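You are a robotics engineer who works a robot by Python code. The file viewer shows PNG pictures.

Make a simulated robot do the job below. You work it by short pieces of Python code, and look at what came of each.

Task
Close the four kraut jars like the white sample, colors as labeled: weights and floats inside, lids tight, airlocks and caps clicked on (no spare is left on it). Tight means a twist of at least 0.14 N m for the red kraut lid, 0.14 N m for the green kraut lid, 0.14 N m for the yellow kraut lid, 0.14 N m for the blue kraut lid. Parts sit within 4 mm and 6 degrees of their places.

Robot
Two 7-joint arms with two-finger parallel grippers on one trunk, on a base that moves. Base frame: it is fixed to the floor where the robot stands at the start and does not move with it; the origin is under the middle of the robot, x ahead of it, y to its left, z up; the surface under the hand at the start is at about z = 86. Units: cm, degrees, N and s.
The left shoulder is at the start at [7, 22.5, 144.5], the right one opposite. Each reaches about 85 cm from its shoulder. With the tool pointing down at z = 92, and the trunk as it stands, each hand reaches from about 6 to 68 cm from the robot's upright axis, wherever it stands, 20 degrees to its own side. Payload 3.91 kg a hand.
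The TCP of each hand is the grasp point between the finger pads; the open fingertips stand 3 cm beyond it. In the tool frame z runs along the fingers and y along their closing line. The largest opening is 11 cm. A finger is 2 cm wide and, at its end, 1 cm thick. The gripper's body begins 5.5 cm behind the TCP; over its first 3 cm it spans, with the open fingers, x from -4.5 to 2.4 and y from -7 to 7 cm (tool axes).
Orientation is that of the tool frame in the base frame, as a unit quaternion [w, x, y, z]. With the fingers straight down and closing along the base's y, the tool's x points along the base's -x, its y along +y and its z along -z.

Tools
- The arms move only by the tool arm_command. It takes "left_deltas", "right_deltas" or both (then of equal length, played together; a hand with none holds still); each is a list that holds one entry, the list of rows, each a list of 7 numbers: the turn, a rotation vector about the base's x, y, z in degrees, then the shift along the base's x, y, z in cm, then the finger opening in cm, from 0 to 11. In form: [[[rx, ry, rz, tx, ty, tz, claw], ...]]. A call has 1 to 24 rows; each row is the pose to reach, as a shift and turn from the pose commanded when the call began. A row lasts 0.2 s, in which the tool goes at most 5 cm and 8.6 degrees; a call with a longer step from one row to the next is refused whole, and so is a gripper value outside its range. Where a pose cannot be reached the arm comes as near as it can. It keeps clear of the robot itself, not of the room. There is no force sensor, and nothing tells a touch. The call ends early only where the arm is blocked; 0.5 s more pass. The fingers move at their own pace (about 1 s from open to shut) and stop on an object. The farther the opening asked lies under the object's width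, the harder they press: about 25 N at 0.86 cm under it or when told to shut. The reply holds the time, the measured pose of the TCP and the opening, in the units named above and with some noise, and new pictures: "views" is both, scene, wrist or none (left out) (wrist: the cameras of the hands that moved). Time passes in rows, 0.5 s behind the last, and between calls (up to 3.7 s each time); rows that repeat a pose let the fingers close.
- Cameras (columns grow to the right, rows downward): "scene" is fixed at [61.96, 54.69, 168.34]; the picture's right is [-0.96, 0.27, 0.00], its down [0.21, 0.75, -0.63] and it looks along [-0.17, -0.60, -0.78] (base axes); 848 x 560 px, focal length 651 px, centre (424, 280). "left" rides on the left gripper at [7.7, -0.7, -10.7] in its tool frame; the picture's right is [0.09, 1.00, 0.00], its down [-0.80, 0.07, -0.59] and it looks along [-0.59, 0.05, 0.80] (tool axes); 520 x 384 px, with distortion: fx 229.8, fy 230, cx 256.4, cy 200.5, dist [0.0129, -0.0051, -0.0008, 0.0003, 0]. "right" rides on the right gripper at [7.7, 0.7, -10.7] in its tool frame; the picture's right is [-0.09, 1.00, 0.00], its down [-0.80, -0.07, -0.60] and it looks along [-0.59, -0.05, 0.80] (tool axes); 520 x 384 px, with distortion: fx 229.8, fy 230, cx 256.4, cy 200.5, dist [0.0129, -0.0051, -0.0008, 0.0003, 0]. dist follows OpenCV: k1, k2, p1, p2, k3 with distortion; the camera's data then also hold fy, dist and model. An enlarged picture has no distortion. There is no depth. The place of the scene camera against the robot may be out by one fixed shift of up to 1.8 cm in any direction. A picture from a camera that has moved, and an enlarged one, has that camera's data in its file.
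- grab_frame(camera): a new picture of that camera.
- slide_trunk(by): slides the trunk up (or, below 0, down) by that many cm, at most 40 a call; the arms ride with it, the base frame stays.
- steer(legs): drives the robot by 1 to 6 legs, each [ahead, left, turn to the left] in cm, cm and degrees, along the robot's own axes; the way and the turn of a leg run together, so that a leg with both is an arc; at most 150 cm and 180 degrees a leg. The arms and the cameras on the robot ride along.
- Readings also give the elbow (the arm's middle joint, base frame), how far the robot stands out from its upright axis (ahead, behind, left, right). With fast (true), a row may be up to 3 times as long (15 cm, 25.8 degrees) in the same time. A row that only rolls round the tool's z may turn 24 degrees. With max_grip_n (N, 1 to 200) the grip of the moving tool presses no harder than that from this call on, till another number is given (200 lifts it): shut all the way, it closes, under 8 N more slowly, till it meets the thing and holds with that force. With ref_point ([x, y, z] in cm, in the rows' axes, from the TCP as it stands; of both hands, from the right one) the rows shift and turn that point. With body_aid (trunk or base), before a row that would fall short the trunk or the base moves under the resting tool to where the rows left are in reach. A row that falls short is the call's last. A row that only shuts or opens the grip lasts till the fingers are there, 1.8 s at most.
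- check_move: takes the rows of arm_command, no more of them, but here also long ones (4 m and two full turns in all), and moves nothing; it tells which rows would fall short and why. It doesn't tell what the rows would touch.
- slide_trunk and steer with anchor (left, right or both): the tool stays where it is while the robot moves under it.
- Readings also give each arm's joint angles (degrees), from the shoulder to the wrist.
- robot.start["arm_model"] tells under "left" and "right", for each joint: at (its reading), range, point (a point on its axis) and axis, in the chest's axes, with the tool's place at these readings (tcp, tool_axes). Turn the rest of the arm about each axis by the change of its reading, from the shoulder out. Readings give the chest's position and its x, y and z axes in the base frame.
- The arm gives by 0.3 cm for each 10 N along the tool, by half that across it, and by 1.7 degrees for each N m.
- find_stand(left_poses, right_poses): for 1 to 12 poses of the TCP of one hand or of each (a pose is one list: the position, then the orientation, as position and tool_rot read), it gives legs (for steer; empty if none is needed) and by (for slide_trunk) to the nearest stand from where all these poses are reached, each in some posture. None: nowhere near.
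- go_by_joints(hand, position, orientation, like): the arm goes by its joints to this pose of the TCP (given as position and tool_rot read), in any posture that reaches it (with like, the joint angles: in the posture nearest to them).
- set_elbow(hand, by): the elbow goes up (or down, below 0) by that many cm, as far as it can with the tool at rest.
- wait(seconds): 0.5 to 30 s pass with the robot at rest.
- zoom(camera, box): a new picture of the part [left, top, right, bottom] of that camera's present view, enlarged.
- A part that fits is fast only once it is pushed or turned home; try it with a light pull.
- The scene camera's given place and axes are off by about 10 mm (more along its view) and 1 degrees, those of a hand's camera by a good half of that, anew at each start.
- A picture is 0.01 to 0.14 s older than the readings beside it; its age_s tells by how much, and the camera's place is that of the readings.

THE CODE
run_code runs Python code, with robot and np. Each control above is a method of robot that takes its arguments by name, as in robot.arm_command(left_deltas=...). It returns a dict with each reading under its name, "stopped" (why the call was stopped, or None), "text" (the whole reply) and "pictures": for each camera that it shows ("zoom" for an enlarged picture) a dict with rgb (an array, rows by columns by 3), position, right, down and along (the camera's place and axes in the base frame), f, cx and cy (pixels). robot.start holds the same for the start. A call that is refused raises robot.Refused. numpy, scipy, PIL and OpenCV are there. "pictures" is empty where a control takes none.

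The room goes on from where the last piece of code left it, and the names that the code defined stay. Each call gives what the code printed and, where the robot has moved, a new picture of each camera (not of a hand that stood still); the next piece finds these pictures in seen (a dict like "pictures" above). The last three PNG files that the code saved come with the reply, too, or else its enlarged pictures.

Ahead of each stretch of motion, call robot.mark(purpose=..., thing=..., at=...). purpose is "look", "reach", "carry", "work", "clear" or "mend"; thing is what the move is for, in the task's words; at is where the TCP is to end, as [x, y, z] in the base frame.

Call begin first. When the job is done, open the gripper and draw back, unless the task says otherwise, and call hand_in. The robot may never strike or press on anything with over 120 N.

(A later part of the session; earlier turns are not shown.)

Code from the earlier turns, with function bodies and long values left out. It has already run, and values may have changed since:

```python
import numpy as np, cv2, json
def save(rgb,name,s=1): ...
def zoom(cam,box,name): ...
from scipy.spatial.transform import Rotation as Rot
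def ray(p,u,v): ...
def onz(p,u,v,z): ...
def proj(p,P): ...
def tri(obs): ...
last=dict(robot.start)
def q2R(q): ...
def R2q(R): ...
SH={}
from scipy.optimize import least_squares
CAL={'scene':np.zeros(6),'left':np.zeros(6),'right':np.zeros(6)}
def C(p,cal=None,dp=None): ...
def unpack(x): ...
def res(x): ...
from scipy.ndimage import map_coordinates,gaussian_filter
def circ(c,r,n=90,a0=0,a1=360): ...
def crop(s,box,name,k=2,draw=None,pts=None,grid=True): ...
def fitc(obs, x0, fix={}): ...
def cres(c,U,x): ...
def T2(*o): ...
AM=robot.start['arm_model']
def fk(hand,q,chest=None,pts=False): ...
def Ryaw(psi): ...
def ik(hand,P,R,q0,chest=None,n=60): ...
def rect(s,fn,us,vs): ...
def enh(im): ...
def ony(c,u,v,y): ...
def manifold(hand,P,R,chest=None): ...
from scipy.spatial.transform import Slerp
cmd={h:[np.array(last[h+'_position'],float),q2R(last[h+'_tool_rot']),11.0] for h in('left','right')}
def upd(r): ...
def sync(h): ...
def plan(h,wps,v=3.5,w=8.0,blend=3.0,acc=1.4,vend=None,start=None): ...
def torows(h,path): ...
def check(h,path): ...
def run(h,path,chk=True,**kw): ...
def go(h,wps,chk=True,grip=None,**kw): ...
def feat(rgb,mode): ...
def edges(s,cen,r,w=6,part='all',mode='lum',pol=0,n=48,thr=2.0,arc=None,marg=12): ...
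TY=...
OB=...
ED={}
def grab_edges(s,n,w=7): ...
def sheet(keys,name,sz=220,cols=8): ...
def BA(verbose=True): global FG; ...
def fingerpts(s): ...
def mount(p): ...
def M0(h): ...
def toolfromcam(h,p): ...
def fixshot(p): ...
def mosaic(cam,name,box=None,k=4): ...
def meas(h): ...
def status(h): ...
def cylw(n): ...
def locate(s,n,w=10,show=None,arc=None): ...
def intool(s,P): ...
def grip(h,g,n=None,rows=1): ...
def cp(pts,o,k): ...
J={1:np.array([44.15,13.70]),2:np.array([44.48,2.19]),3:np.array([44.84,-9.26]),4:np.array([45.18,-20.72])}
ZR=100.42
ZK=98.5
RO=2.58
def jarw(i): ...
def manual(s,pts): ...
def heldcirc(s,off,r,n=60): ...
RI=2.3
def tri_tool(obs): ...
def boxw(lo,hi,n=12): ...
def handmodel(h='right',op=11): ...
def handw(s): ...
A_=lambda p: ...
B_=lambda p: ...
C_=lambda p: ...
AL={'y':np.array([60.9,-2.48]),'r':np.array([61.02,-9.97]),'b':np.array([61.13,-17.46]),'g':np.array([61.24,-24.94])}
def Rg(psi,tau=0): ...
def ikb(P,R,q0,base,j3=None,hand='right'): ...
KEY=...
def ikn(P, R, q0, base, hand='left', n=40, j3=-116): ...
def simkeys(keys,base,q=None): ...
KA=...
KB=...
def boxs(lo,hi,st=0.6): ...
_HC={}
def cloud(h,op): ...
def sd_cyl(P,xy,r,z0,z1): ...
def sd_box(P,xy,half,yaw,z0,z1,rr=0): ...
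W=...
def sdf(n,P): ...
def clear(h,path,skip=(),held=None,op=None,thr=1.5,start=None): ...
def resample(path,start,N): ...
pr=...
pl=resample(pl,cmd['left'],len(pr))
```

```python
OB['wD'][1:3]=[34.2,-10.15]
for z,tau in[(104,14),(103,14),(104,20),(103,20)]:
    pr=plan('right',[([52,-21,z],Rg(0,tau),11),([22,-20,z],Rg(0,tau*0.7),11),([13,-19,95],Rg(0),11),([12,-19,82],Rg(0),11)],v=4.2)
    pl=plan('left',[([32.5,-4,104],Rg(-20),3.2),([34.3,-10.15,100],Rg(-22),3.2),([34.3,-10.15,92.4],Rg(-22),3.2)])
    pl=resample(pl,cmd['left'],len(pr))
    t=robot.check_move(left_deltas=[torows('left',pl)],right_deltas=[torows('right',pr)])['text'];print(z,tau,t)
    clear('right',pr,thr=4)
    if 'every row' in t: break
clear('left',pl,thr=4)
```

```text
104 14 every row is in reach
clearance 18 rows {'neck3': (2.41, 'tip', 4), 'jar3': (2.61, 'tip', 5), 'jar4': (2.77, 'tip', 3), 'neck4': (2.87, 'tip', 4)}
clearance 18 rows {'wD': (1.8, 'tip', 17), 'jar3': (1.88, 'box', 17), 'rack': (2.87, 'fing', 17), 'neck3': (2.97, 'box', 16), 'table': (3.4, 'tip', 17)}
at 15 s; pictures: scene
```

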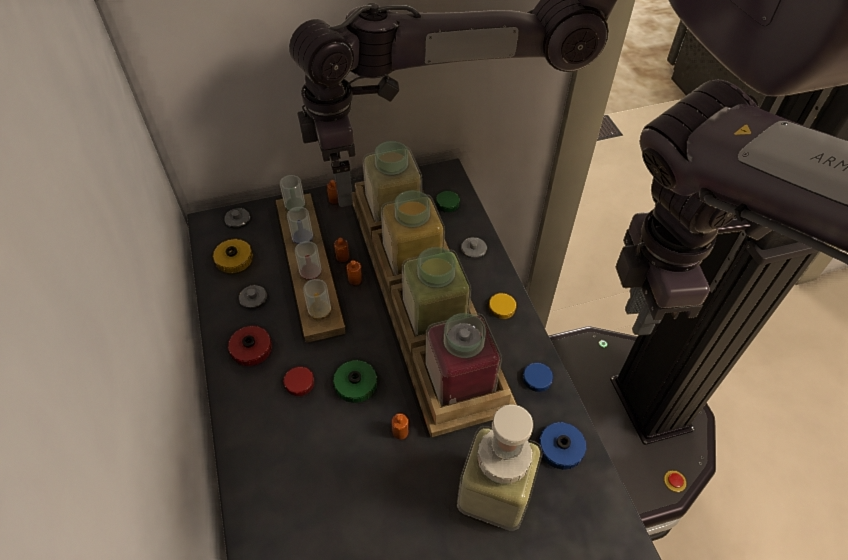

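```python
def run2(pl,pr,**kw):
    r=robot.arm_command(left_deltas=[torows('left',pl)],right_deltas=[torows('right',pr)],**kw);upd(r)
    cmd['left']=list(pl[-1]);cmd['right']=list(pr[-1])
    print(r['stopped'],last['right_position'],last['right_elbow'],last['right_joint angles'],last['stands out'])
    if r['stopped']: print(r['text']);sync('left');sync('right');raise RuntimeError('stopped')
robot.mark(purpose='reach',thing='weight for the green kraut jar',at=[34.2,-10.15,89.85])
run2(pl[:6],pr[:6])
assert last['right_elbow'][1]>-24.5
run2(pl[6:],pr[6:])
status('left')
def lookw(n,name,zk=87.62):
    mosaic('left',name,[150,70,350,230]);locate(name,n,14);t=intool(name,[*OB[n][1:3],zk]);print('in tool',t)
    crop(name,[100,40,700,600],'a.png',1.5,fingerpts(name)+[cylw(n),circ([*OB[n][1:3],zk],0.6,30)],ED[(name,n)][0][1]);return t
lookw('wD','L8')
```

```text
None [39.74, -20.59, 104.04] [0.67, -20.65, 115.22] [-15.9, -3.4, 3.7, 120.7, -25.2, -92.5, 20.3] [42.9, 26.5, 41.5, 28.3]
stopped in row 8 (right hand): the arm was blocked; the commanded pose is now the measured one [17.33, -19.32, 99.65] [-14.28, -36.56, 128.35] [-56.7, 28.5, -8.2, 138.1, -18.4, -72.1, 46.6] [42.5, 26.5, 28.7, 43.6]
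clock: 20.6
left_position: [32.89, -6.34, 102.48]
left_tool_rot: [0.0, 0.177, 0.984, 0.002]
left_opening: 3.1
left_joint angles: [79.7, -0.9, -110.6, 93.6, -70.4, -11.6, 164.0]
left_elbow: [36.22, 20.19, 138.79]
right_position: [17.33, -19.32, 99.65]
right_tool_rot: [0.043, 0.0, 0.999, -0.001]
right_opening: 11.01
right_joint angles: [-56.7, 28.5, -8.2, 138.1, -18.4, -72.1, 46.6]
right_elbow: [-14.28, -36.56, 128.35]
left joints allow a turn about the tool's z of: [190.0, -10.0]
right joints allow a turn about the tool's z of: [170.0, -310.0]
trunk travel left (down, up): [-94.1, -0.1]
robot x, y, heading: [-0.11, -0.23, -0.2]
stands out: [42.5, 26.5, 28.7, 43.6]
chest position: [0.01, 0.15, 144.87]
chest axes: [[1.0, 0.0001, -0.0008], [-0.0001, 1.0, -0.0005], [0.0008, 0.0005, 1.0]]
stopped in row 8 (right hand): the arm was blocked; the commanded pose is now the measured one
Traceback (most recent call last):
  File "code35", line 10, in <module>
    run2(pl[6:],pr[6:])
    ~~~~^^^^^^^^^^^^^^^
  File "code35", line 6, in run2
    if r['stopped']: print(r['text']);sync('left');sync('right');raise RuntimeError('stopped')
                                                                 ^^^^^^^^^^^^^^^^^^^^^^^^^^^^^
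RuntimeError: stopped
at 21 s; pictures: scene, right, left
```

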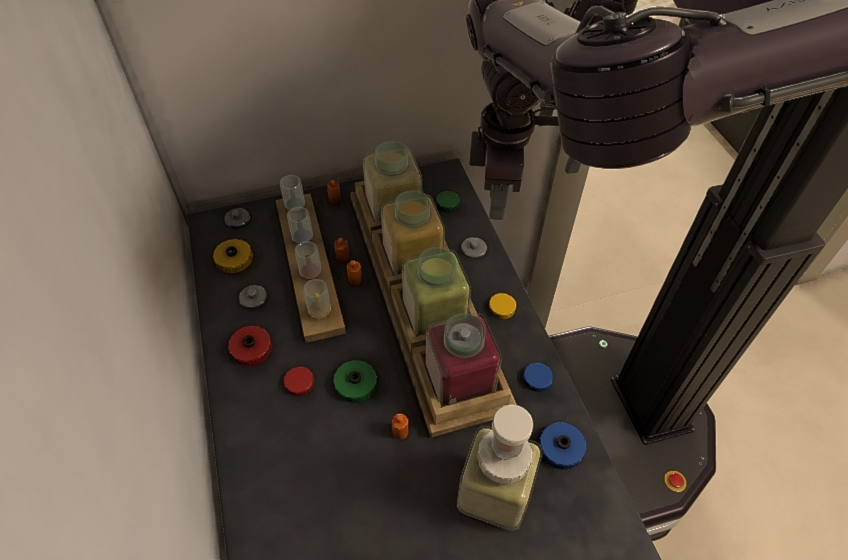

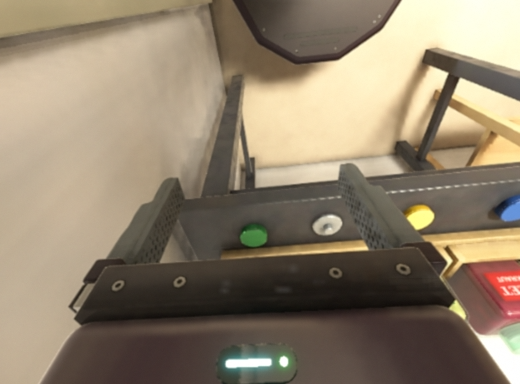

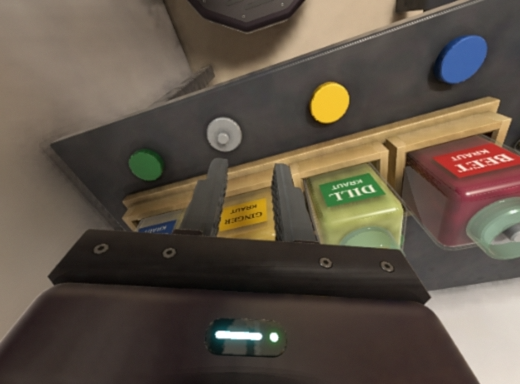

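```python
mosaic('right','R1',k=2);save(SH['R1']['rgb'],'a.png')
qr=np.array(last['right_joint angles'])
def segd(a,b,p):
    t=np.clip(np.dot(p-a,b-a)/np.dot(b-a,b-a),0,1);return np.linalg.norm(a+t*(b-a)-p)
def rep(q):
    P,R,Jp=fk('right',q,None,True);pts=[Jp[1][0],Jp[3][0],Jp[4][0],Jp[5][0],P];jb=np.array([0.,-33.3])
    return np.round(P,1),'elbow',np.round(pts[1],1),'j5',np.round(pts[2],1),'to jamb',[round(segd(pts[i][:2],pts[i+1][:2],jb),1) for i in range(3)]
print(rep(qr))
qt,e=ik('right',[12,-20,78],Rg(0),[-28,-3,0,80,0,-52,0]);print(np.round(qt),e)
for t in np.linspace(0,1,9): print(rep(qr+t*(qt-qr)))
c=C('R1')
for u,v in [(425,5),(437,60),(463,150)]: print(onz(c,u,v,0))
```

```text
(array([ 17. , -19.3,  99.5]), 'elbow', array([-14.3, -36.5, 128.4]), 'j5', array([ 10.3, -24.4, 120.3]), 'to jamb', [np.float64(5.3), np.float64(3.5), np.float64(13.6)])
[-46.  -1.  -4.  94.   5. -48.  -1.] 3.5018828655346924e-06
(array([ 17. , -19.3,  99.5]), 'elbow', array([-14.3, -36.5, 128.4]), 'j5', array([ 10.3, -24.4, 120.3]), 'to jamb', [np.float64(5.3), np.float64(3.5), np.float64(13.6)])
(array([ 17.3, -20. ,  96.6]), 'elbow', array([-14.6, -34.8, 127.5]), 'j5', array([ 10.2, -24.6, 117.8]), 'to jamb', [np.float64(6.1), np.float64(4.2), np.float64(13.5)])
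(array([ 17.4, -20.7,  93.8]), 'elbow', array([-14.8, -33. , 126.6]), 'j5', array([ 10.1, -24.6, 115.3]), 'to jamb', [np.float64(6.8), np.float64(5.0), np.float64(13.3)])
(array([ 17.2, -21.3,  90.9]), 'elbow', array([-14.9, -31.2, 125.7]), 'j5', array([  9.7, -24.4, 112.9]), 'to jamb', [np.float64(7.5), np.float64(6.0), np.float64(13.2)])
(array([ 16.7, -21.6,  88.1]), 'elbow', array([-14.8, -29.4, 124.9]), 'j5', array([  9.3, -24.1, 110.5]), 'to jamb', [np.float64(8.3), np.float64(7.0), np.float64(13.1)])
(array([ 15.9, -21.7,  85.4]), 'elbow', array([-14.6, -27.6, 124.2]), 'j5', array([  8.7, -23.4, 108.2]), 'to jamb', [np.float64(9.0), np.float64(8.2), np.float64(13.1)])
(array([ 14.8, -21.5,  82.8]), 'elbow', array([-14.4, -25.7, 123.5]), 'j5', array([  8. , -22.5, 106. ]), 'to jamb', [np.float64(9.7), np.float64(9.5), np.float64(13.4)])
(array([ 13.5, -20.9,  80.3]), 'elbow', array([-14. , -23.8, 122.9]), 'j5', array([  7.2, -21.4, 103.9]), 'to jamb', [np.float64(10.4), np.float64(11.0), np.float64(14.0)])
(array([ 12., -20.,  78.]), 'elbow', array([-13.5, -21.9, 122.4]), 'j5', array([  6.4, -19.9, 102. ]), 'to jamb', [np.float64(11.1), np.float64(12.7), np.float64(14.9)])
[  7.88 -33.28   0.  ]
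[ 15.97 -32.69   0.  ]
[ 31.83 -30.17   0.  ]
at 21 s; pictures: a.png
```

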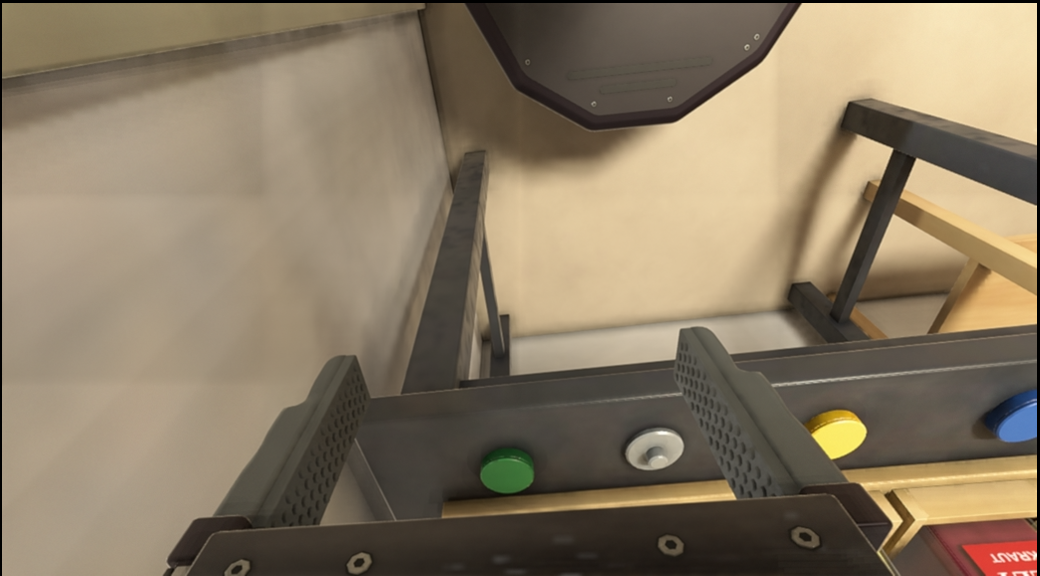

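```python
robot.mark(purpose='mend',thing='right arm, away from the door frame to the side of the robot',at=[12,-20,78])
r=robot.go_by_joints(hand='right',position=[12,-20,78],orientation=[0,0,1,0],like=[float(a) for a in qt]);upd(r);print(r['text']);sync('right')
a=crop('R1',[380,0,520,200],None,4);b=crop('L7',[400,0,700,400],None,2)
save(np.hstack([a,b]),'a.png')
```

```text
clock: 22.5
left_position: [32.96, -6.51, 102.55]
left_tool_rot: [0.0, 0.177, 0.984, 0.002]
left_opening: 3.1
left_joint angles: [79.8, -0.8, -110.5, 93.8, -70.6, -11.5, 164.1]
left_elbow: [36.25, 20.09, 138.51]
right_position: [11.93, -19.97, 78.09]
right_tool_rot: [-0.002, -0.001, 1.0, -0.001]
right_opening: 11.01
right_joint angles: [-46.5, 0.5, -5.4, 94.5, 5.5, -48.1, -0.1]
right_elbow: [-13.73, -22.92, 122.54]
trunk travel left (down, up): [-94.1, -0.1]
robot x, y, heading: [-0.1, -0.25, -0.2]
stands out: [42.6, 26.5, 28.5, 28.2]
chest position: [0.08, -0.09, 144.69]
chest axes: [[1.0, 0.0, -0.001], [0.0, 1.0, 0.0006], [0.001, -0.0006, 1.0]]
at 22 s; pictures: scene, right, a.png
```

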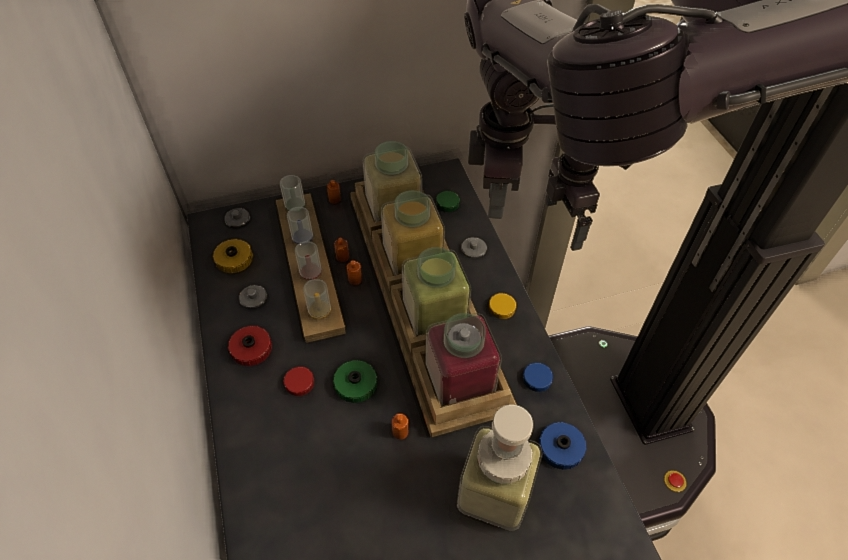

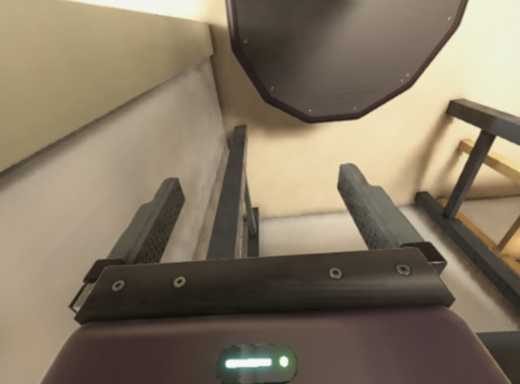

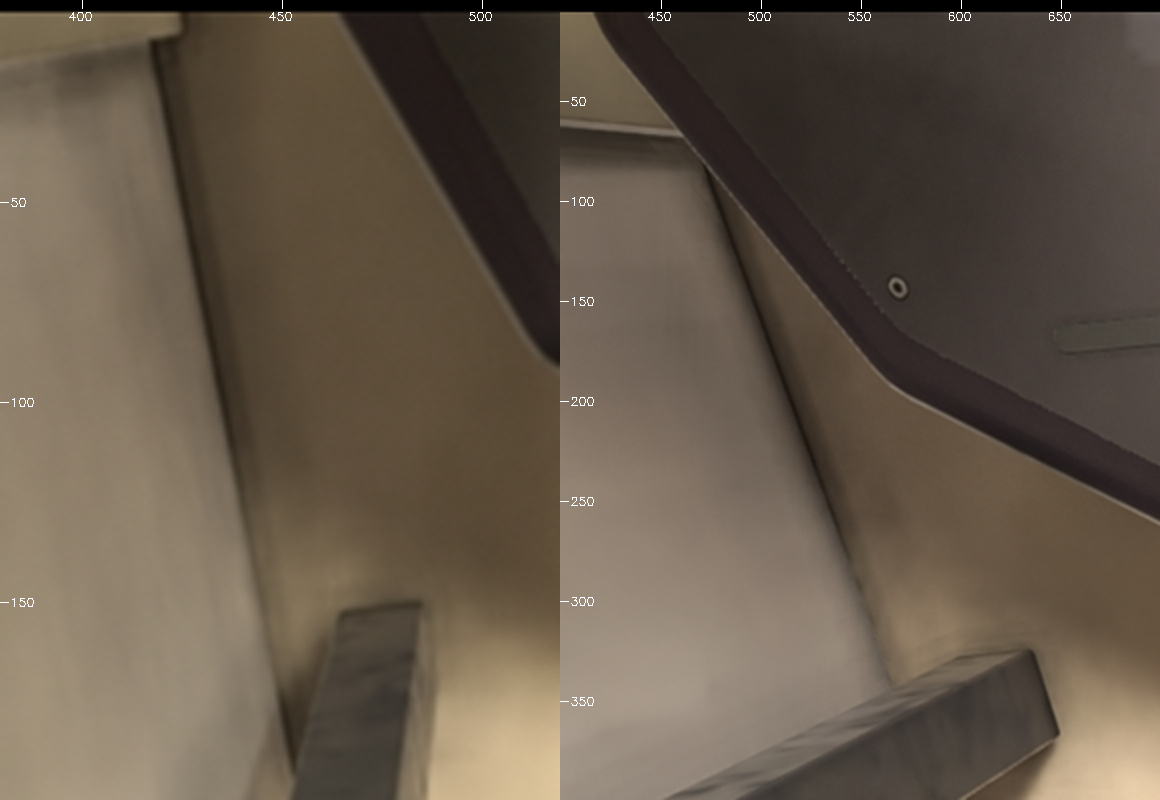

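```python
print([onz(C('R1'),u,v,0) for u,v in[(417.5,12),(434,100),(453,185),(425,7)]])
cmd['left'][2]=3.1
def lookw(n,name,zk=87.62):
    mosaic('left',name,[150,70,350,230]);locate(name,n,14);t=intool(name,[*OB[n][1:3],zk]);print('in tool',t)
    crop(name,[100,40,700,600],'a.png',1.5,fingerpts(name)+[cylw(n),circ([*OB[n][1:3],zk],0.6,30)],ED[(name,n)][0][1]);return t
robot.mark(purpose='reach',thing='weight for the green kraut jar',at=[34.2,-10.15,89.85])
path=plan('left',[([34.2,-10.15,98],Rg(-22),3.1),([34.2,-10.15,92.0],Rg(-22),3.1)]);clear('left',path)
run('left',path)
lookw('wD','L8')
```

```text
[array([  8.71, -34.84,   0.  ]), array([ 22.33, -34.55,   0.  ]), array([ 38.64, -33.52,   0.  ]), array([  8.15, -33.34,   0.  ])]
clearance 6 rows {'wD': (1.4, 'tip', 5)}
left t 24.8 pos [34.42 -9.94 91.98] err [ 0.22  0.21 -0.02] rot err [ 0.03  0.04 -0.15] read-cam [-0.07 -0.03 -0.01] open 3.1 
  q [63.9, -9.6, -113.8, 67.2, -62.6, -16.6, 145.9] elbow [32.77, 15.55, 131.02] chest [0.15, 0.02, 145.03]
wD [ 34.15 -10.02] n 45 med 1.57
in tool [ 0.22 -0.18  4.36]
at 25 s; pictures: scene, left, a.png
```

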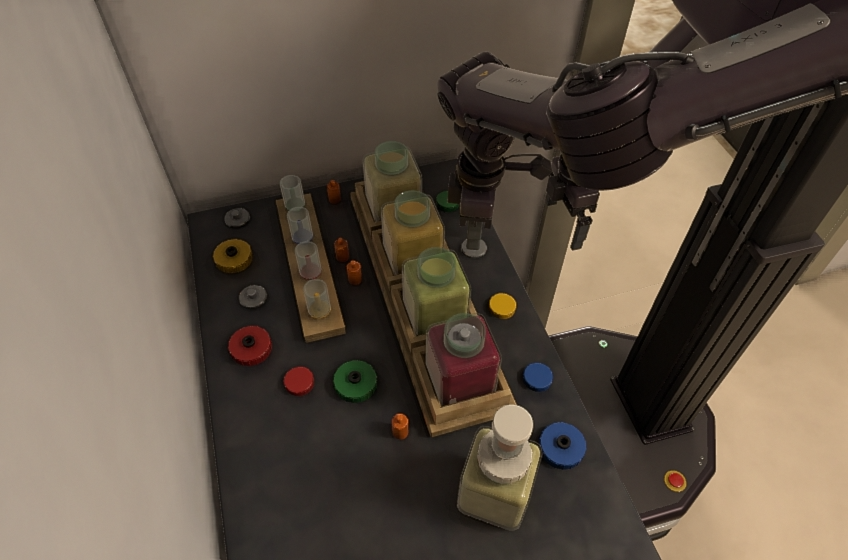

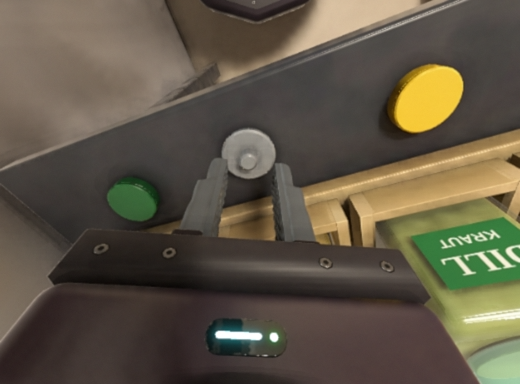

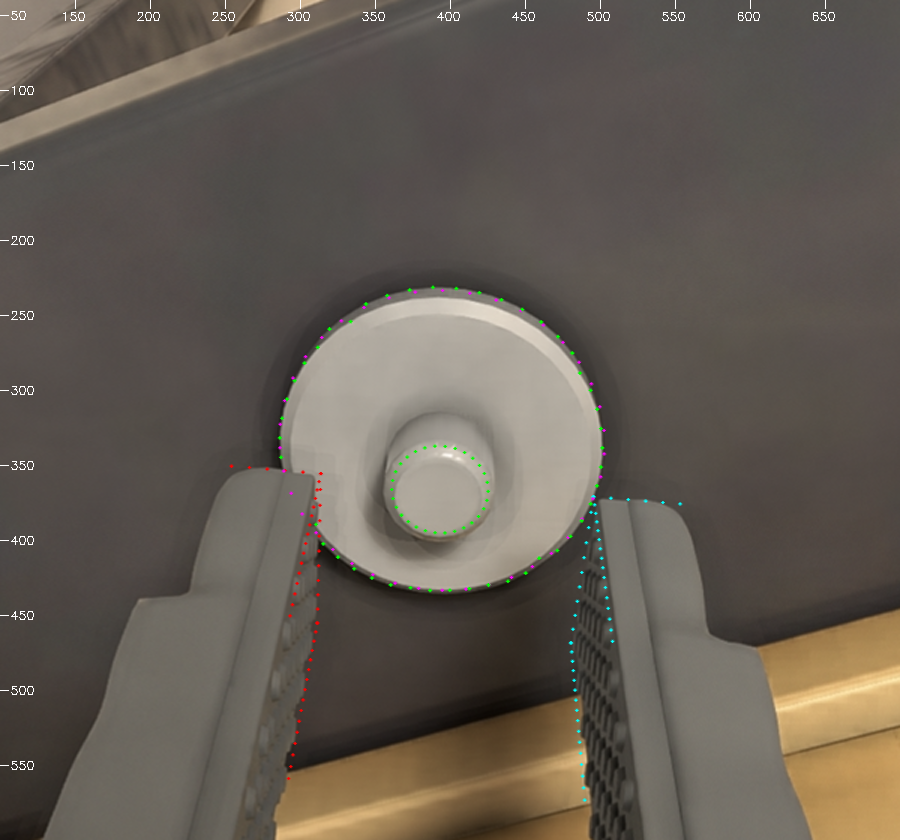

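```python
TY['wt'].update(z0=86.03,z1=86.42,r=2.08)
locate('L8','wD',8);t=intool('L8',[*OB['wD'][1:3],87.62]);print(t)
def final_grasp(t,want,n=15,v=1.5):
    # t: feature in tool frame now; want: where it should be in the tool frame
    p,R,g=cmd['left'];d=R.apply(np.array(t)-np.array(want));mid=p+[d[0],d[1],d[2]*0.45]
    path=plan('left',[(mid,None,g),(p+d,None,g)],v=v,acc=0.8,blend=0.4);path+=[(path[-1][0],R,0.0)]
    return run('left',path,max_grip_n=n)
final_grasp(t,[0,0,2.22])
mosaic('left','L9',[185,115,315,211])
crop('L9',[0,0,520,384],'a.png',2,[heldcirc('L9',[0,0,3.4],2.08),heldcirc('L9',[0,0,3.8],2.08),heldcirc('L9',[0,0,2.22],0.52)])
```

```text
wD [ 34.24 -10.03] n 40 med 1.07
[ 0.12 -0.15  4.36]
left t 27.1 pos [ 34.13 -10.23  89.82] err [ 0.1   0.01 -0.03] rot err [-0.24 -0.09 -0.12] read-cam [-0.07  0.1  -0.05] open 1.28 
  q [61.3, -11.0, -115.3, 62.9, -60.0, -16.8, 143.5] elbow [32.13, 15.13, 130.05] chest [0.14, 0.0, 145.03]
at 27 s; pictures: scene, left, a.png
```

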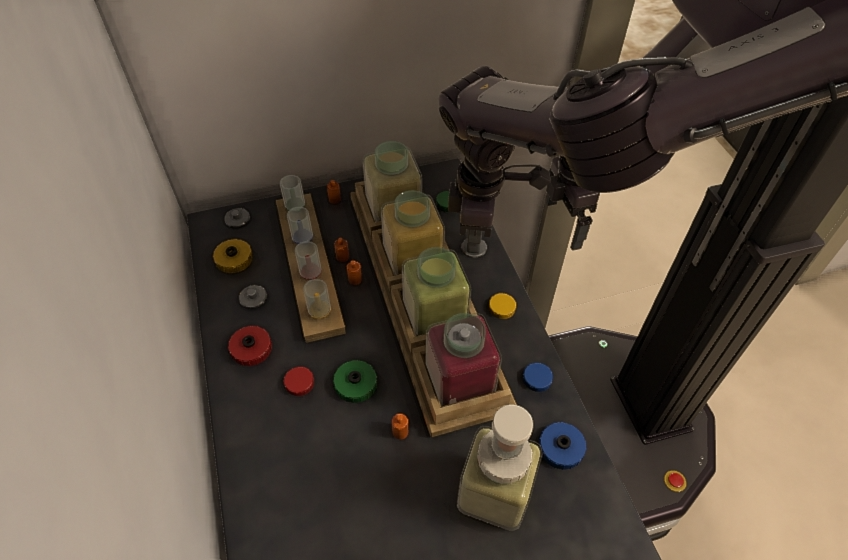

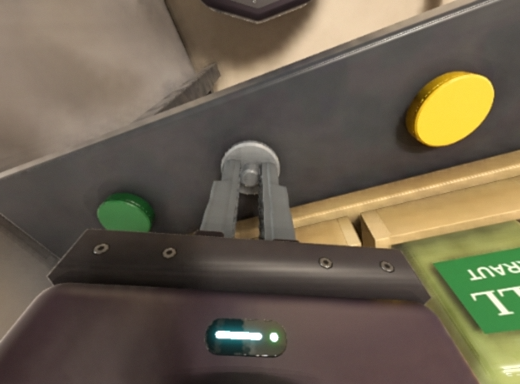

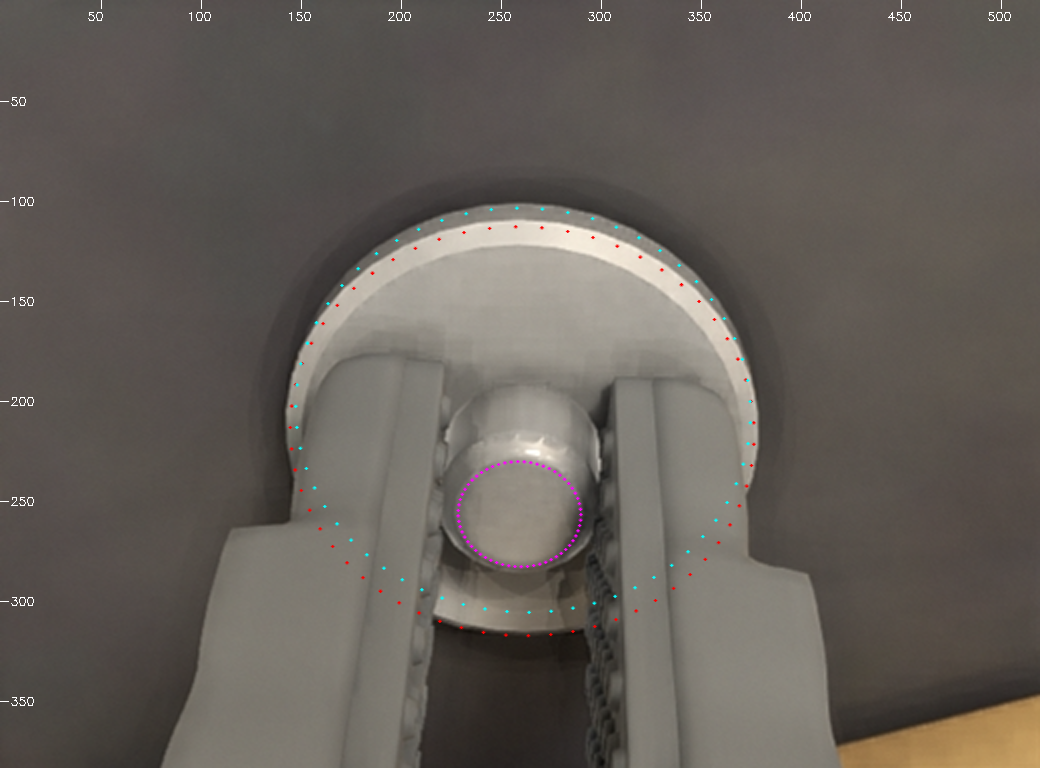

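```python
HW=np.vstack([circ([0,0,3.8],2.1,24),circ([0,0,3.3],2.1,24)]);del W['wD']
robot.mark(purpose='carry',thing='weight into the green kraut jar',at=[44.48,2.19,102.3])
R=Rg(-22)
path=plan('left',[([34.4,-9.5,103],R,0),([39,-3,107.3],R,0),([44.46,2.17,107.0],R,0),([44.46,2.17,105.3],R,0)]);clear('left',path,held=HW,op=1.3)
run('left',path)
mosaic('left','L10',[185,100,315,196]);mosaic('scene','S10',[380,200,520,330])
ZNB=98.22
def align(s,curves,dz=(0,),rng=0.45,mask=None,mode='rgb',st=0.03):
    """curves: list of Nx3 point sets with tangents from neighbours; returns best (dx,dy,dz) by gradient score"""
    c=C(s);F=gaussian_filter(feat(c['rgb'],mode),(1.0,1.0,0));gy,gx=np.gradient(F,axis=(0,1));H,Wd=F.shape[:2]
    P=np.vstack([k[0] for k in curves]);T=np.vstack([k[1] for k in curves])
    q=proj(c,P);t=proj(c,P+0.01*T)-q;t/=np.linalg.norm(t,axis=1)[:,None]
    ok=(q[:,0]>20)&(q[:,0]<Wd-20)&(q[:,1]>20)&(q[:,1]<H-20)
    if mask is not None: ok&=mask(q)
    P=P[ok];t=t[ok]
    def sc(d):
        q=proj(c,P+d);g=[map_coordinates(gx[...,k],[q[:,1],q[:,0]],order=1,mode='nearest')*t[:,1]-map_coordinates(gy[...,k],[q[:,1],q[:,0]],order=1,mode='nearest')*t[:,0] for k in range(F.shape[2])]
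        return np.sqrt(np.linalg.norm(g,axis=0)).mean()
    best=(-1,None);g=np.arange(-rng,rng+1e-6,st)
    for z in dz:
        for x in g:
            for y in g:
                v=sc(np.array([x,y,z]))
                if v>best[0]: best=(v,np.array([x,y,z]))
    from scipy.optimize import minimize
    if len(dz)>1: d=minimize(lambda d:-sc(d),best[1],method='Nelder-Mead',options=dict(initial_simplex=best[1]+np.vstack([np.zeros(3),0.03*np.eye(3)]))).x
    else: d=np.r_[minimize(lambda d:-sc(np.r_[d,dz[0]]),best[1][:2],method='Nelder-Mead',options=dict(initial_simplex=best[1][:2]+np.vstack([np.zeros(2),0.02*np.eye(2)]))).x,dz[0]]
    return d,round(float(sc(d)),2),P+d
def arc(s,cen,r,part='all',n=72,marg=8):
    c=C(s);a=np.radians(np.linspace(0,360,n,endpoint=False));v=c['position'][:2]-np.array(cen[:2]);dd=np.linalg.norm(v)
    da=np.abs((np.degrees(a)-np.degrees(np.arctan2(v[1],v[0]))+180)%360-180);lim=np.degrees(np.arccos(min(1,r/dd)))
    k={'all':da>=0,'far':da>lim+marg,'near':da<lim-marg}[part] if isinstance(part,str) else (da>=part[0])&(da<=part[1])
    a=a[k];return np.c_[cen[0]+r*np.cos(a),cen[1]+r*np.sin(a),np.full(len(a),cen[2])],np.c_[-np.sin(a),np.cos(a),0*a]
def neck(s,i,full=False):
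    x,y=J[i];return [arc(s,[x,y,ZR],RO,'all' if full else (0,100)),arc(s,[x,y,ZR],RI,'all' if full else (0,90)),arc(s,[x,y,ZNB],RO,'near')]
for i in(2,3,4,1):
    d,v,P=align('S7',neck('S7',i,True),rng=0.21);print(i,J[i]+d[:2],v)
d,v,P=align('L10',neck('L10',2),dz=(-0.2,0,0.2));print(d,v,'neck in tool',intool('L10',np.r_[J[2],ZR]+d))
a=crop('L10',[0,0,520,384],None,2,[P,heldcirc('L10',[0,0,3.8],2.1)])
q=proj(C('S10'),[*J[2],ZR])[0];b=crop('S10',[q[0]-100,q[1]-110,q[0]+100,q[1]+90],None,3.84,jarw(2)+[heldcirc('L10',[0,0,3.8],2.1)])
save(np.hstack([a[:768],b[:768]]),'a.png')
```

```text
clearance 11 rows {'table': (0.72, 'held', 0), 'neck2': (1.05, 'held', 10)}
left t 29.8 pos [ 44.57   2.31 105.18] err [ 0.11  0.14 -0.12] rot err [-0.12 -0.03 -0.35] read-cam [ 0.08 -0.07 -0.03] open 1.28 
  q [85.7, 13.7, -109.8, 88.2, -68.9, -3.6, 142.2] elbow [36.54, 27.53, 141.88] chest [0.18, 0.06, 145.07]
2 [44.5   2.23] 2.98
3 [44.85 -9.26] 3.07
4 [ 45.21 -20.75] 2.81
1 [44.14 13.72] 3.44
[-0.08  0.13 -0.06] 2.85 neck in tool [ 0.16 -0.05  4.82]
at 30 s; pictures: scene, left, a.png
```

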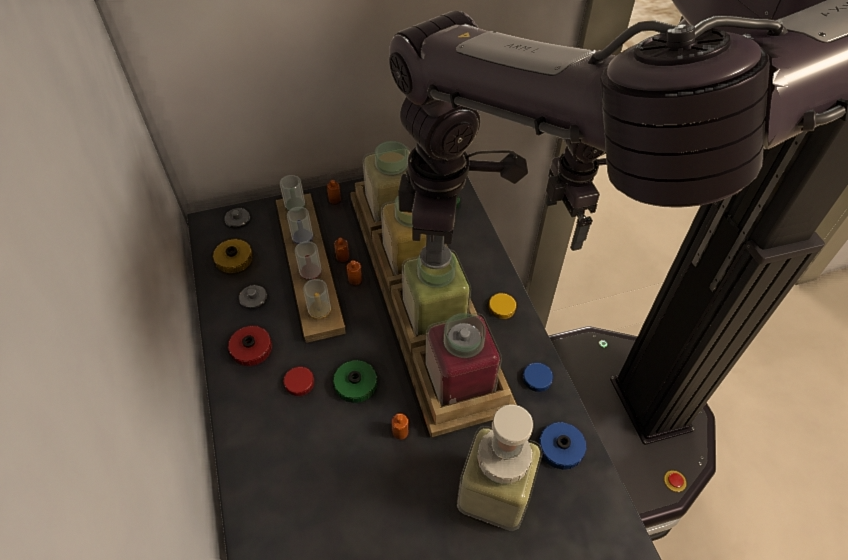

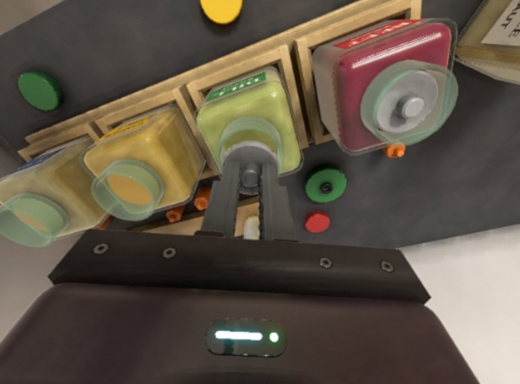

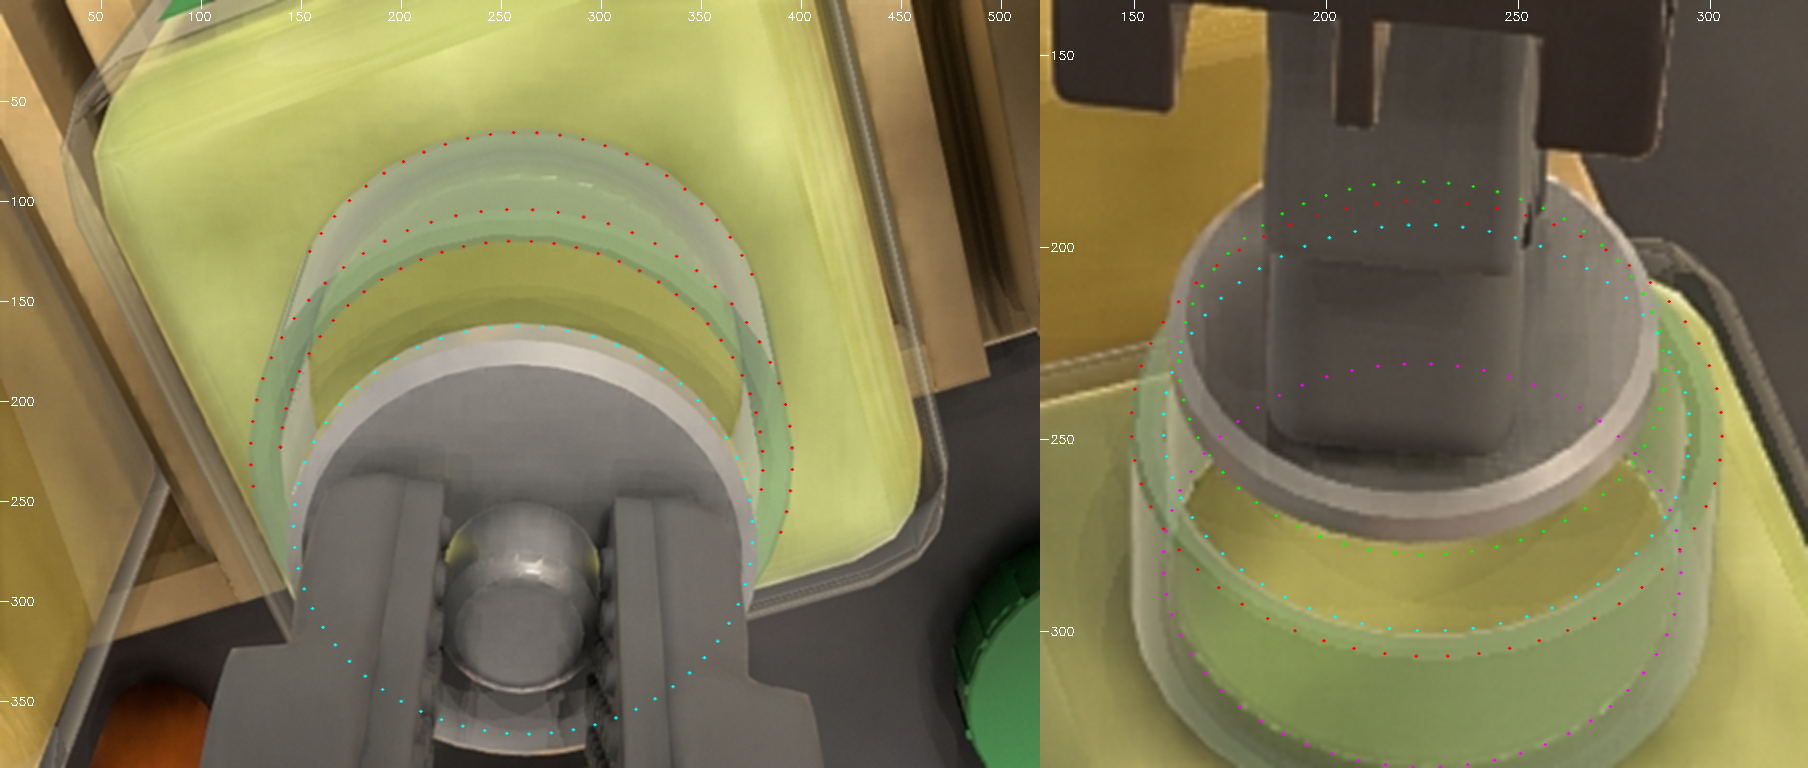

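```python
J.update({1:np.array([44.14,13.72]),2:np.array([44.5,2.22]),3:np.array([44.85,-9.26]),4:np.array([45.2,-20.74])})
def final_place(d,v=1.2,frac=0.2):
    p,R,g=cmd['left'];d=np.array(d,float)
    return run('left',plan('left',[(p+[d[0],d[1],d[2]*frac],None,g),(p+d,None,g)],v=v,acc=0.6,blend=0.2))
final_place(cmd['left'][1].apply([0.13,-0.05,2.92]))
p,R,_=cmd['left'];assert abs(meas('left')[0][2]-p[2])<0.35
robot.mark(purpose='clear',thing='weight in the green kraut jar',at=[44.4,2.2,107])
path=[(p,R,1.85)]+plan('left',[(p+[0,0,4.8],None,1.85)],start=[p,R,1.85],v=2.5)
run('left',path)
mosaic('left','L11',[185,70,315,166]);mosaic('scene','S11',[380,200,520,330])
a=crop('L11',[0,0,520,384],None,2)
q=proj(C('S11'),[*J[2],ZR])[0];b=crop('S11',[q[0]-100,q[1]-110,q[0]+100,q[1]+90],None,3.84,[circ([*J[2],ZK+1.6],0.55,24)])
save(np.hstack([a[:768],b[:768]]),'a.png')
```

```text
left t 30.8 pos [ 44.34   2.13 102.28] err [ 0.02 -0.04 -0.1 ] rot err [-0.17  0.   -0.2 ] read-cam [0.09 0.15 0.1 ] open 1.28 
  q [82.6, 12.7, -111.3, 85.2, -66.5, -5.4, 140.5] elbow [36.19, 27.41, 140.33] chest [0.13, -0.02, 144.87]
left t 32.5 pos [ 44.34   2.29 107.08] err [ 0.02  0.12 -0.1 ] rot err [-0.18 -0.01 -0.18] read-cam [0.09 0.   0.01] open 1.89 
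  q [87.6, 14.5, -108.6, 90.5, -70.7, -2.6, 143.7] elbow [36.17, 28.13, 142.73] chest [0.14, -0.02, 144.86]
at 32 s; pictures: scene, left, a.png
```

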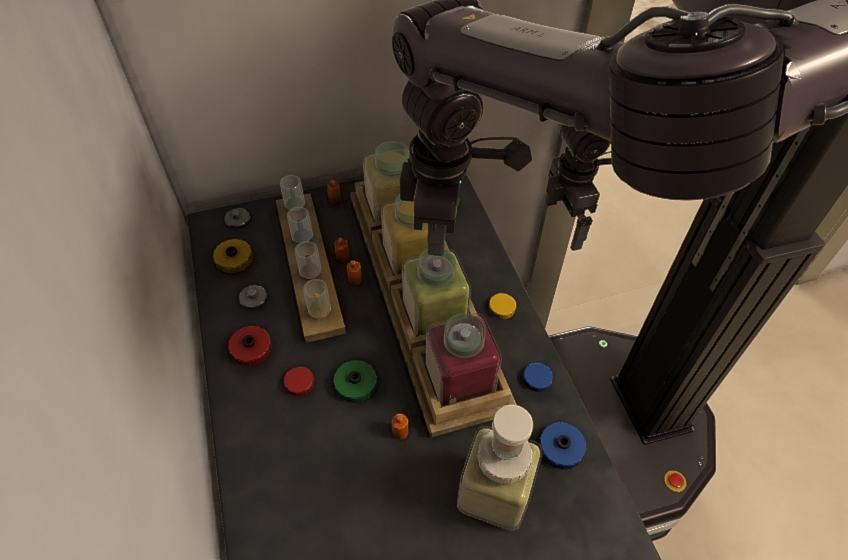

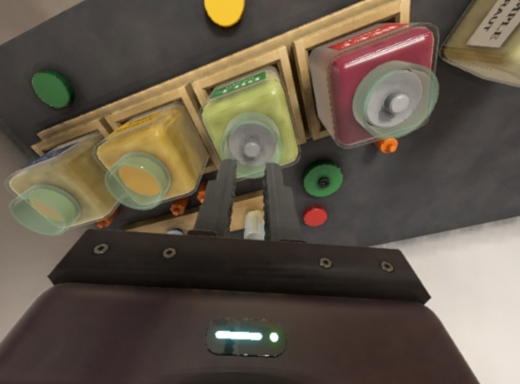

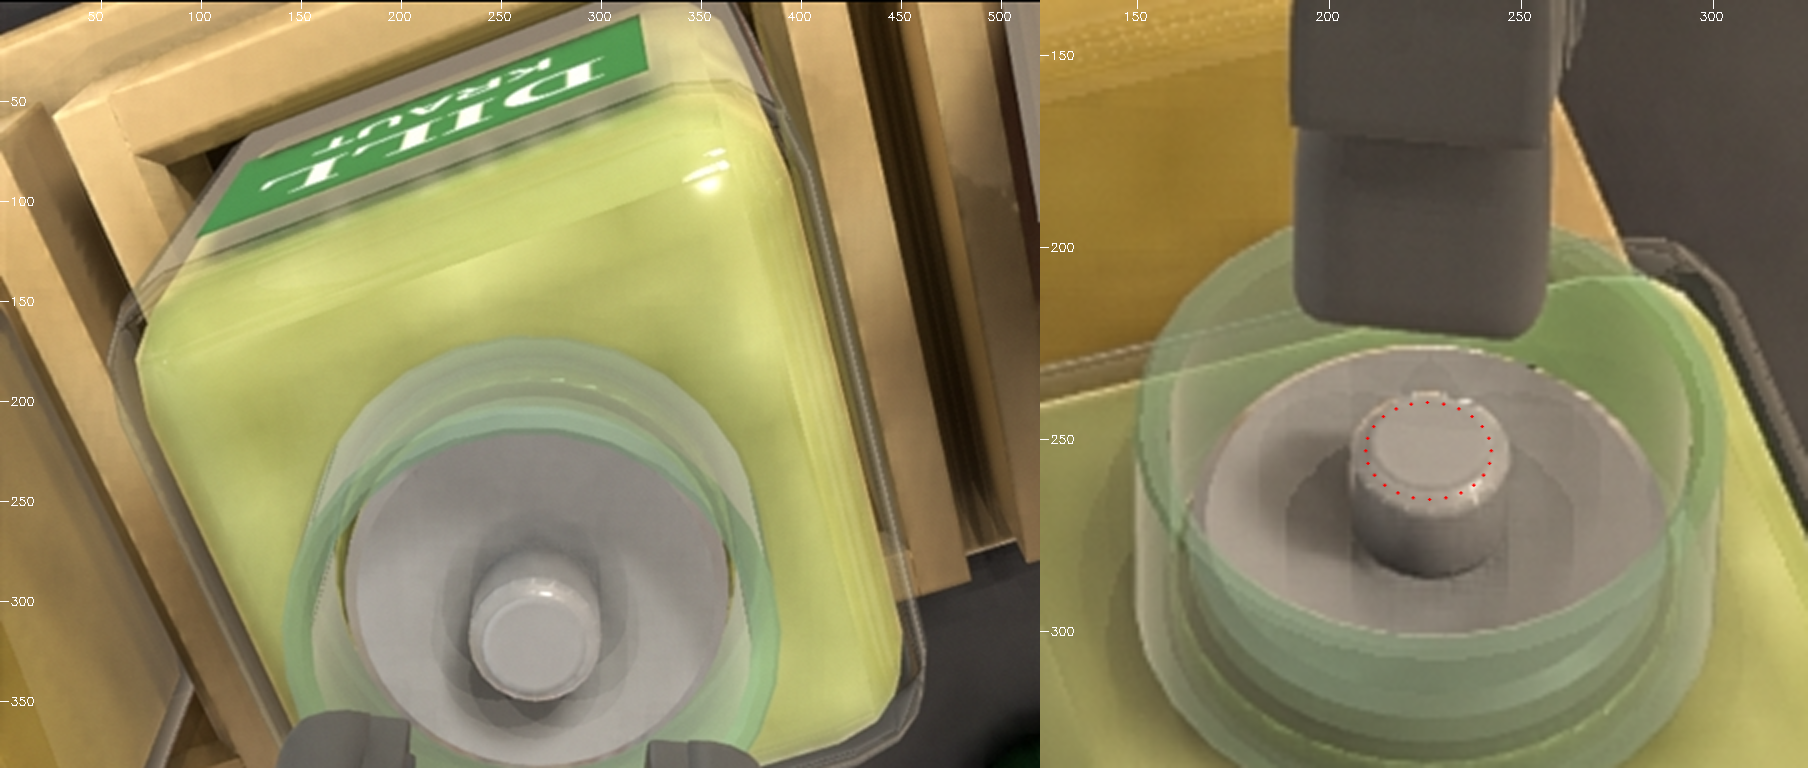

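```python
def curbase():
    x,y,hd=last['robot x, y, heading'];return (x,y,hd,last['chest position'][2]-144.8)
def check_at(base,keys):
    cb=curbase();B=Rot.from_euler('z',cb[2]-base[2],degrees=True);path=[]
    for n,P,psi,tau in keys:
        path.append((B.apply(np.array(P)-[base[0],base[1],base[3]])+[cb[0],cb[1],cb[3]],B*Rg(psi,tau),3.0))
    return robot.check_move(left_deltas=[torows('left',path)])['text']
KA=[('wB',[70.46,-9.55,89.85],-45,0),('up',[68,-9.5,100],-45,0),('J3',[44.8,-9.3,107],-60,0),('J3',[44.8,-9.3,102.3],-60,0),('up',[44.8,-9.3,107],-60,0),('up',[69,-22,100],-60,12),('wC',[71.6,-27.1,89.8],-60,12),('up',[69,-22,100],-60,12),('J4',[45.2,-20,107],-60,12),('fD',[54.3,-27,92.6],-70,8),('ag',[61.2,-24.9,102],-70,8),('fA',[53.8,18.2,102],-60,0),('fA',[53.8,18.2,92.5],-60,0),('ay',[61,-2.5,102],-60,0),('yl',[72.6,-18.3,89.3],-30,0),('J3',[44.8,-9.3,107],-40,0)]
for b in[(12.4,-0.5,-22,-12),(12.4,-0.5,-22,-8),(12.4,-0.5,-22,-16)]: print(b,check_at(b,KA))
simkeys(KA,(12.4,-0.5,-22,-12))
```

```text
(12.4, -0.5, -22, -12) every row is in reach
(12.4, -0.5, -22, -8) left hand would fall short: row 7, 15 (row 7: the arm is stretched; short by 1.7 cm and 0.0 degrees; another posture of the arm reaches the last pose; with body_aid the robot looks for a place from which the rows are in reach)
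(12.4, -0.5, -22, -16) left hand would fall short: row 12 (row 12: joint 3, 5 at its end (1 is at the shoulder); short by 0.3 cm and 0.0 degrees; another posture of the arm reaches the last pose; with body_aid the robot looks for a place from which the rows are in reach)
base (12.4, -0.5, -22, -12)
  wB     [  82   16 -112   58  -66    6  112] 0.0 elbow [ 56.6  12.8 127.8]
  up     [  94   22 -109   76  -74    8  121] 0.0 elbow [ 57.3  16.  134. ]
  J3     [ 108   22 -105  124  -74    9  153] 0.0 elbow [ 56.1  16.  140.9]
  J3     [ 103   20 -111  122  -70    3  152] 0.0 elbow [ 56.6  14.8 138.6]
  up     [ 110   21 -107  124  -72   10  154] 0.0 elbow [ 55.8  15.9 141.8]
  up     [ 100    5 -124   66  -52   17  119] 0.0 elbow [ 55.3   7.4 136.6]
  wC     [  80  -17 -144   23  -40   34  119] 0.0 elbow [ 49.1  -1.9 125.9]
  up     [ 103    3 -131   67  -46   20  124] 0.0 elbow [ 54.7   6.6 138.1]
  J4     [ 117    5 -113  113  -57    6  160] 0.0 elbow [ 52.8   8.4 145.4]
  fD     [  97  -10 -130   73  -45   13  131] 0.0 elbow [ 51.8   0.5 134.8]
  ag     [ 107   -2 -127   74  -50   22  123] 0.0 elbow [ 53.1   4.4 140.3]
  fA     [ 130   84 -142  132  -79   -5   98] 0.0 elbow [ 42.3  43.7 134. ]
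  fA     [ 107   77 -141  123  -59  -14   93] 0.0 elbow [ 45.6  41.5 133.5]
  ay     [ 106   37 -119  105  -68    8  119] 0.0 elbow [ 56.1  23.9 138.7]
  yl     [  82  -12 -145   27  -50   40  141] 0.0 elbow [ 51.1   0.3 126.8]
  J3     [102  23 -99 123 -80   7 172] 0.01 elbow [ 56.8  16.3 138.1]
at 32 s; pictures: scene
```

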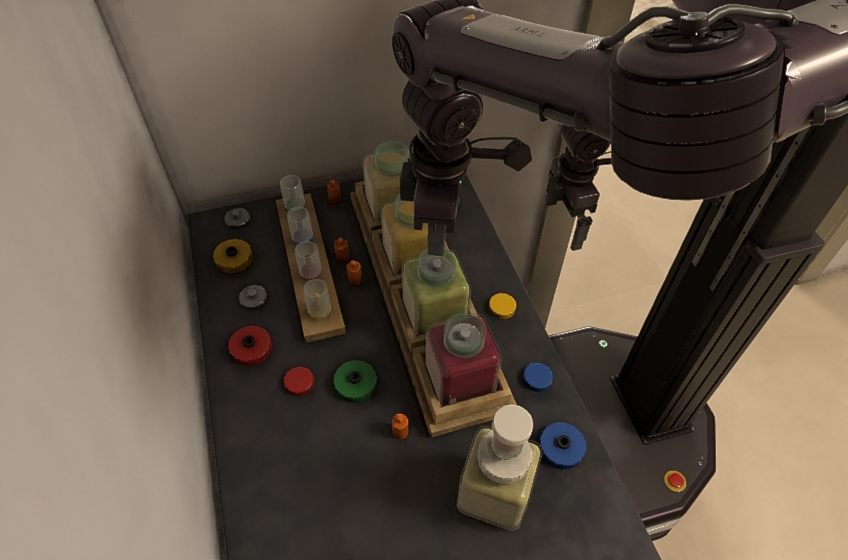

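```python
def leg_to(x,y,hd):
    x0,y0,h0=last['robot x, y, heading'];th=hd-h0;s=np.sinc(np.radians(th)/2/np.pi)
    v=Rot.from_euler('z',-(h0+th/2),degrees=True).apply([x-x0,y-y0,0])/s;return [float(v[0]),float(v[1]),float(th)]
def resync(h='left'):
    p,R=meas(h);cmd[h][0]=(p+np.array(last[h+'_position']))/2;cmd[h][1]=R
robot.mark(purpose='reach',thing='weight for the yellow kraut jar',at=[70.46,-9.55,89.85])
leg=leg_to(13.2,-0.5,-25);print(leg)
r=robot.steer(legs=[leg]);upd(r);print(r['text']);resync()
assert not r['stopped']
r=robot.slide_trunk(by=-12.5,anchor='left');upd(r);print(r['text']);resync();status('left')
```

```text
[13.136536985092567, 2.678183797135489, -24.8]
clock: 34.0
left_position: [54.6, -17.23, 107.06]
left_tool_rot: [-0.001, 0.402, 0.916, 0.0]
left_opening: 1.89
left_joint angles: [87.6, 14.4, -108.6, 90.6, -70.8, -2.7, 143.9]
left_elbow: [58.16, 9.58, 142.53]
right_position: [15.79, -23.54, 78.11]
right_tool_rot: [-0.003, 0.217, 0.976, 0.0]
right_opening: 11.01
right_joint angles: [-46.4, -0.2, -4.8, 94.2, 5.6, -47.8, -1.0]
right_elbow: [-8.09, -14.74, 122.61]
trunk travel left (down, up): [-94.2, -0.2]
robot x, y, heading: [13.48, -0.47, -25.2]
stands out: [49.8, 26.5, 35.0, 28.1]
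chest position: [13.86, -0.52, 144.96]
chest axes: [[0.9056, -0.4241, -0.0036], [0.4241, 0.9056, 0.0004], [0.0031, -0.0019, 1.0]]
clock: 36.6
left_position: [54.64, -17.13, 107.13]
left_tool_rot: [0.0, 0.401, 0.916, -0.002]
left_opening: 1.89
left_joint angles: [99.3, 17.3, -99.2, 97.6, -82.3, 7.8, 147.9]
left_elbow: [58.24, 11.36, 136.79]
right_position: [15.82, -23.39, 65.64]
right_tool_rot: [-0.002, 0.217, 0.976, -0.001]
right_opening: 11.01
right_joint angles: [-46.2, -0.2, -4.9, 93.8, 5.6, -47.8, -1.0]
right_elbow: [-8.17, -14.69, 110.35]
trunk travel left (down, up): [-81.7, 12.3]
robot x, y, heading: [13.47, -0.47, -25.2]
stands out: [49.2, 26.5, 35.7, 28.0]
chest position: [13.55, -0.36, 132.51]
chest axes: [[0.9057, -0.4239, -0.001], [0.4239, 0.9057, 0.0002], [0.0009, -0.0006, 1.0]]
left t 36.6 pos [ 54.42 -17.1  107.08] err [-0.11  0.02 -0.02] rot err [0. 0. 0.] read-cam [ 0.22 -0.03  0.05] open 1.89 
  q [99.3, 17.3, -99.2, 97.6, -82.3, 7.8, 147.9] elbow [58.24, 11.36, 136.79] chest [13.55, -0.36, 132.51]
at 37 s; pictures: scene, right, left
```

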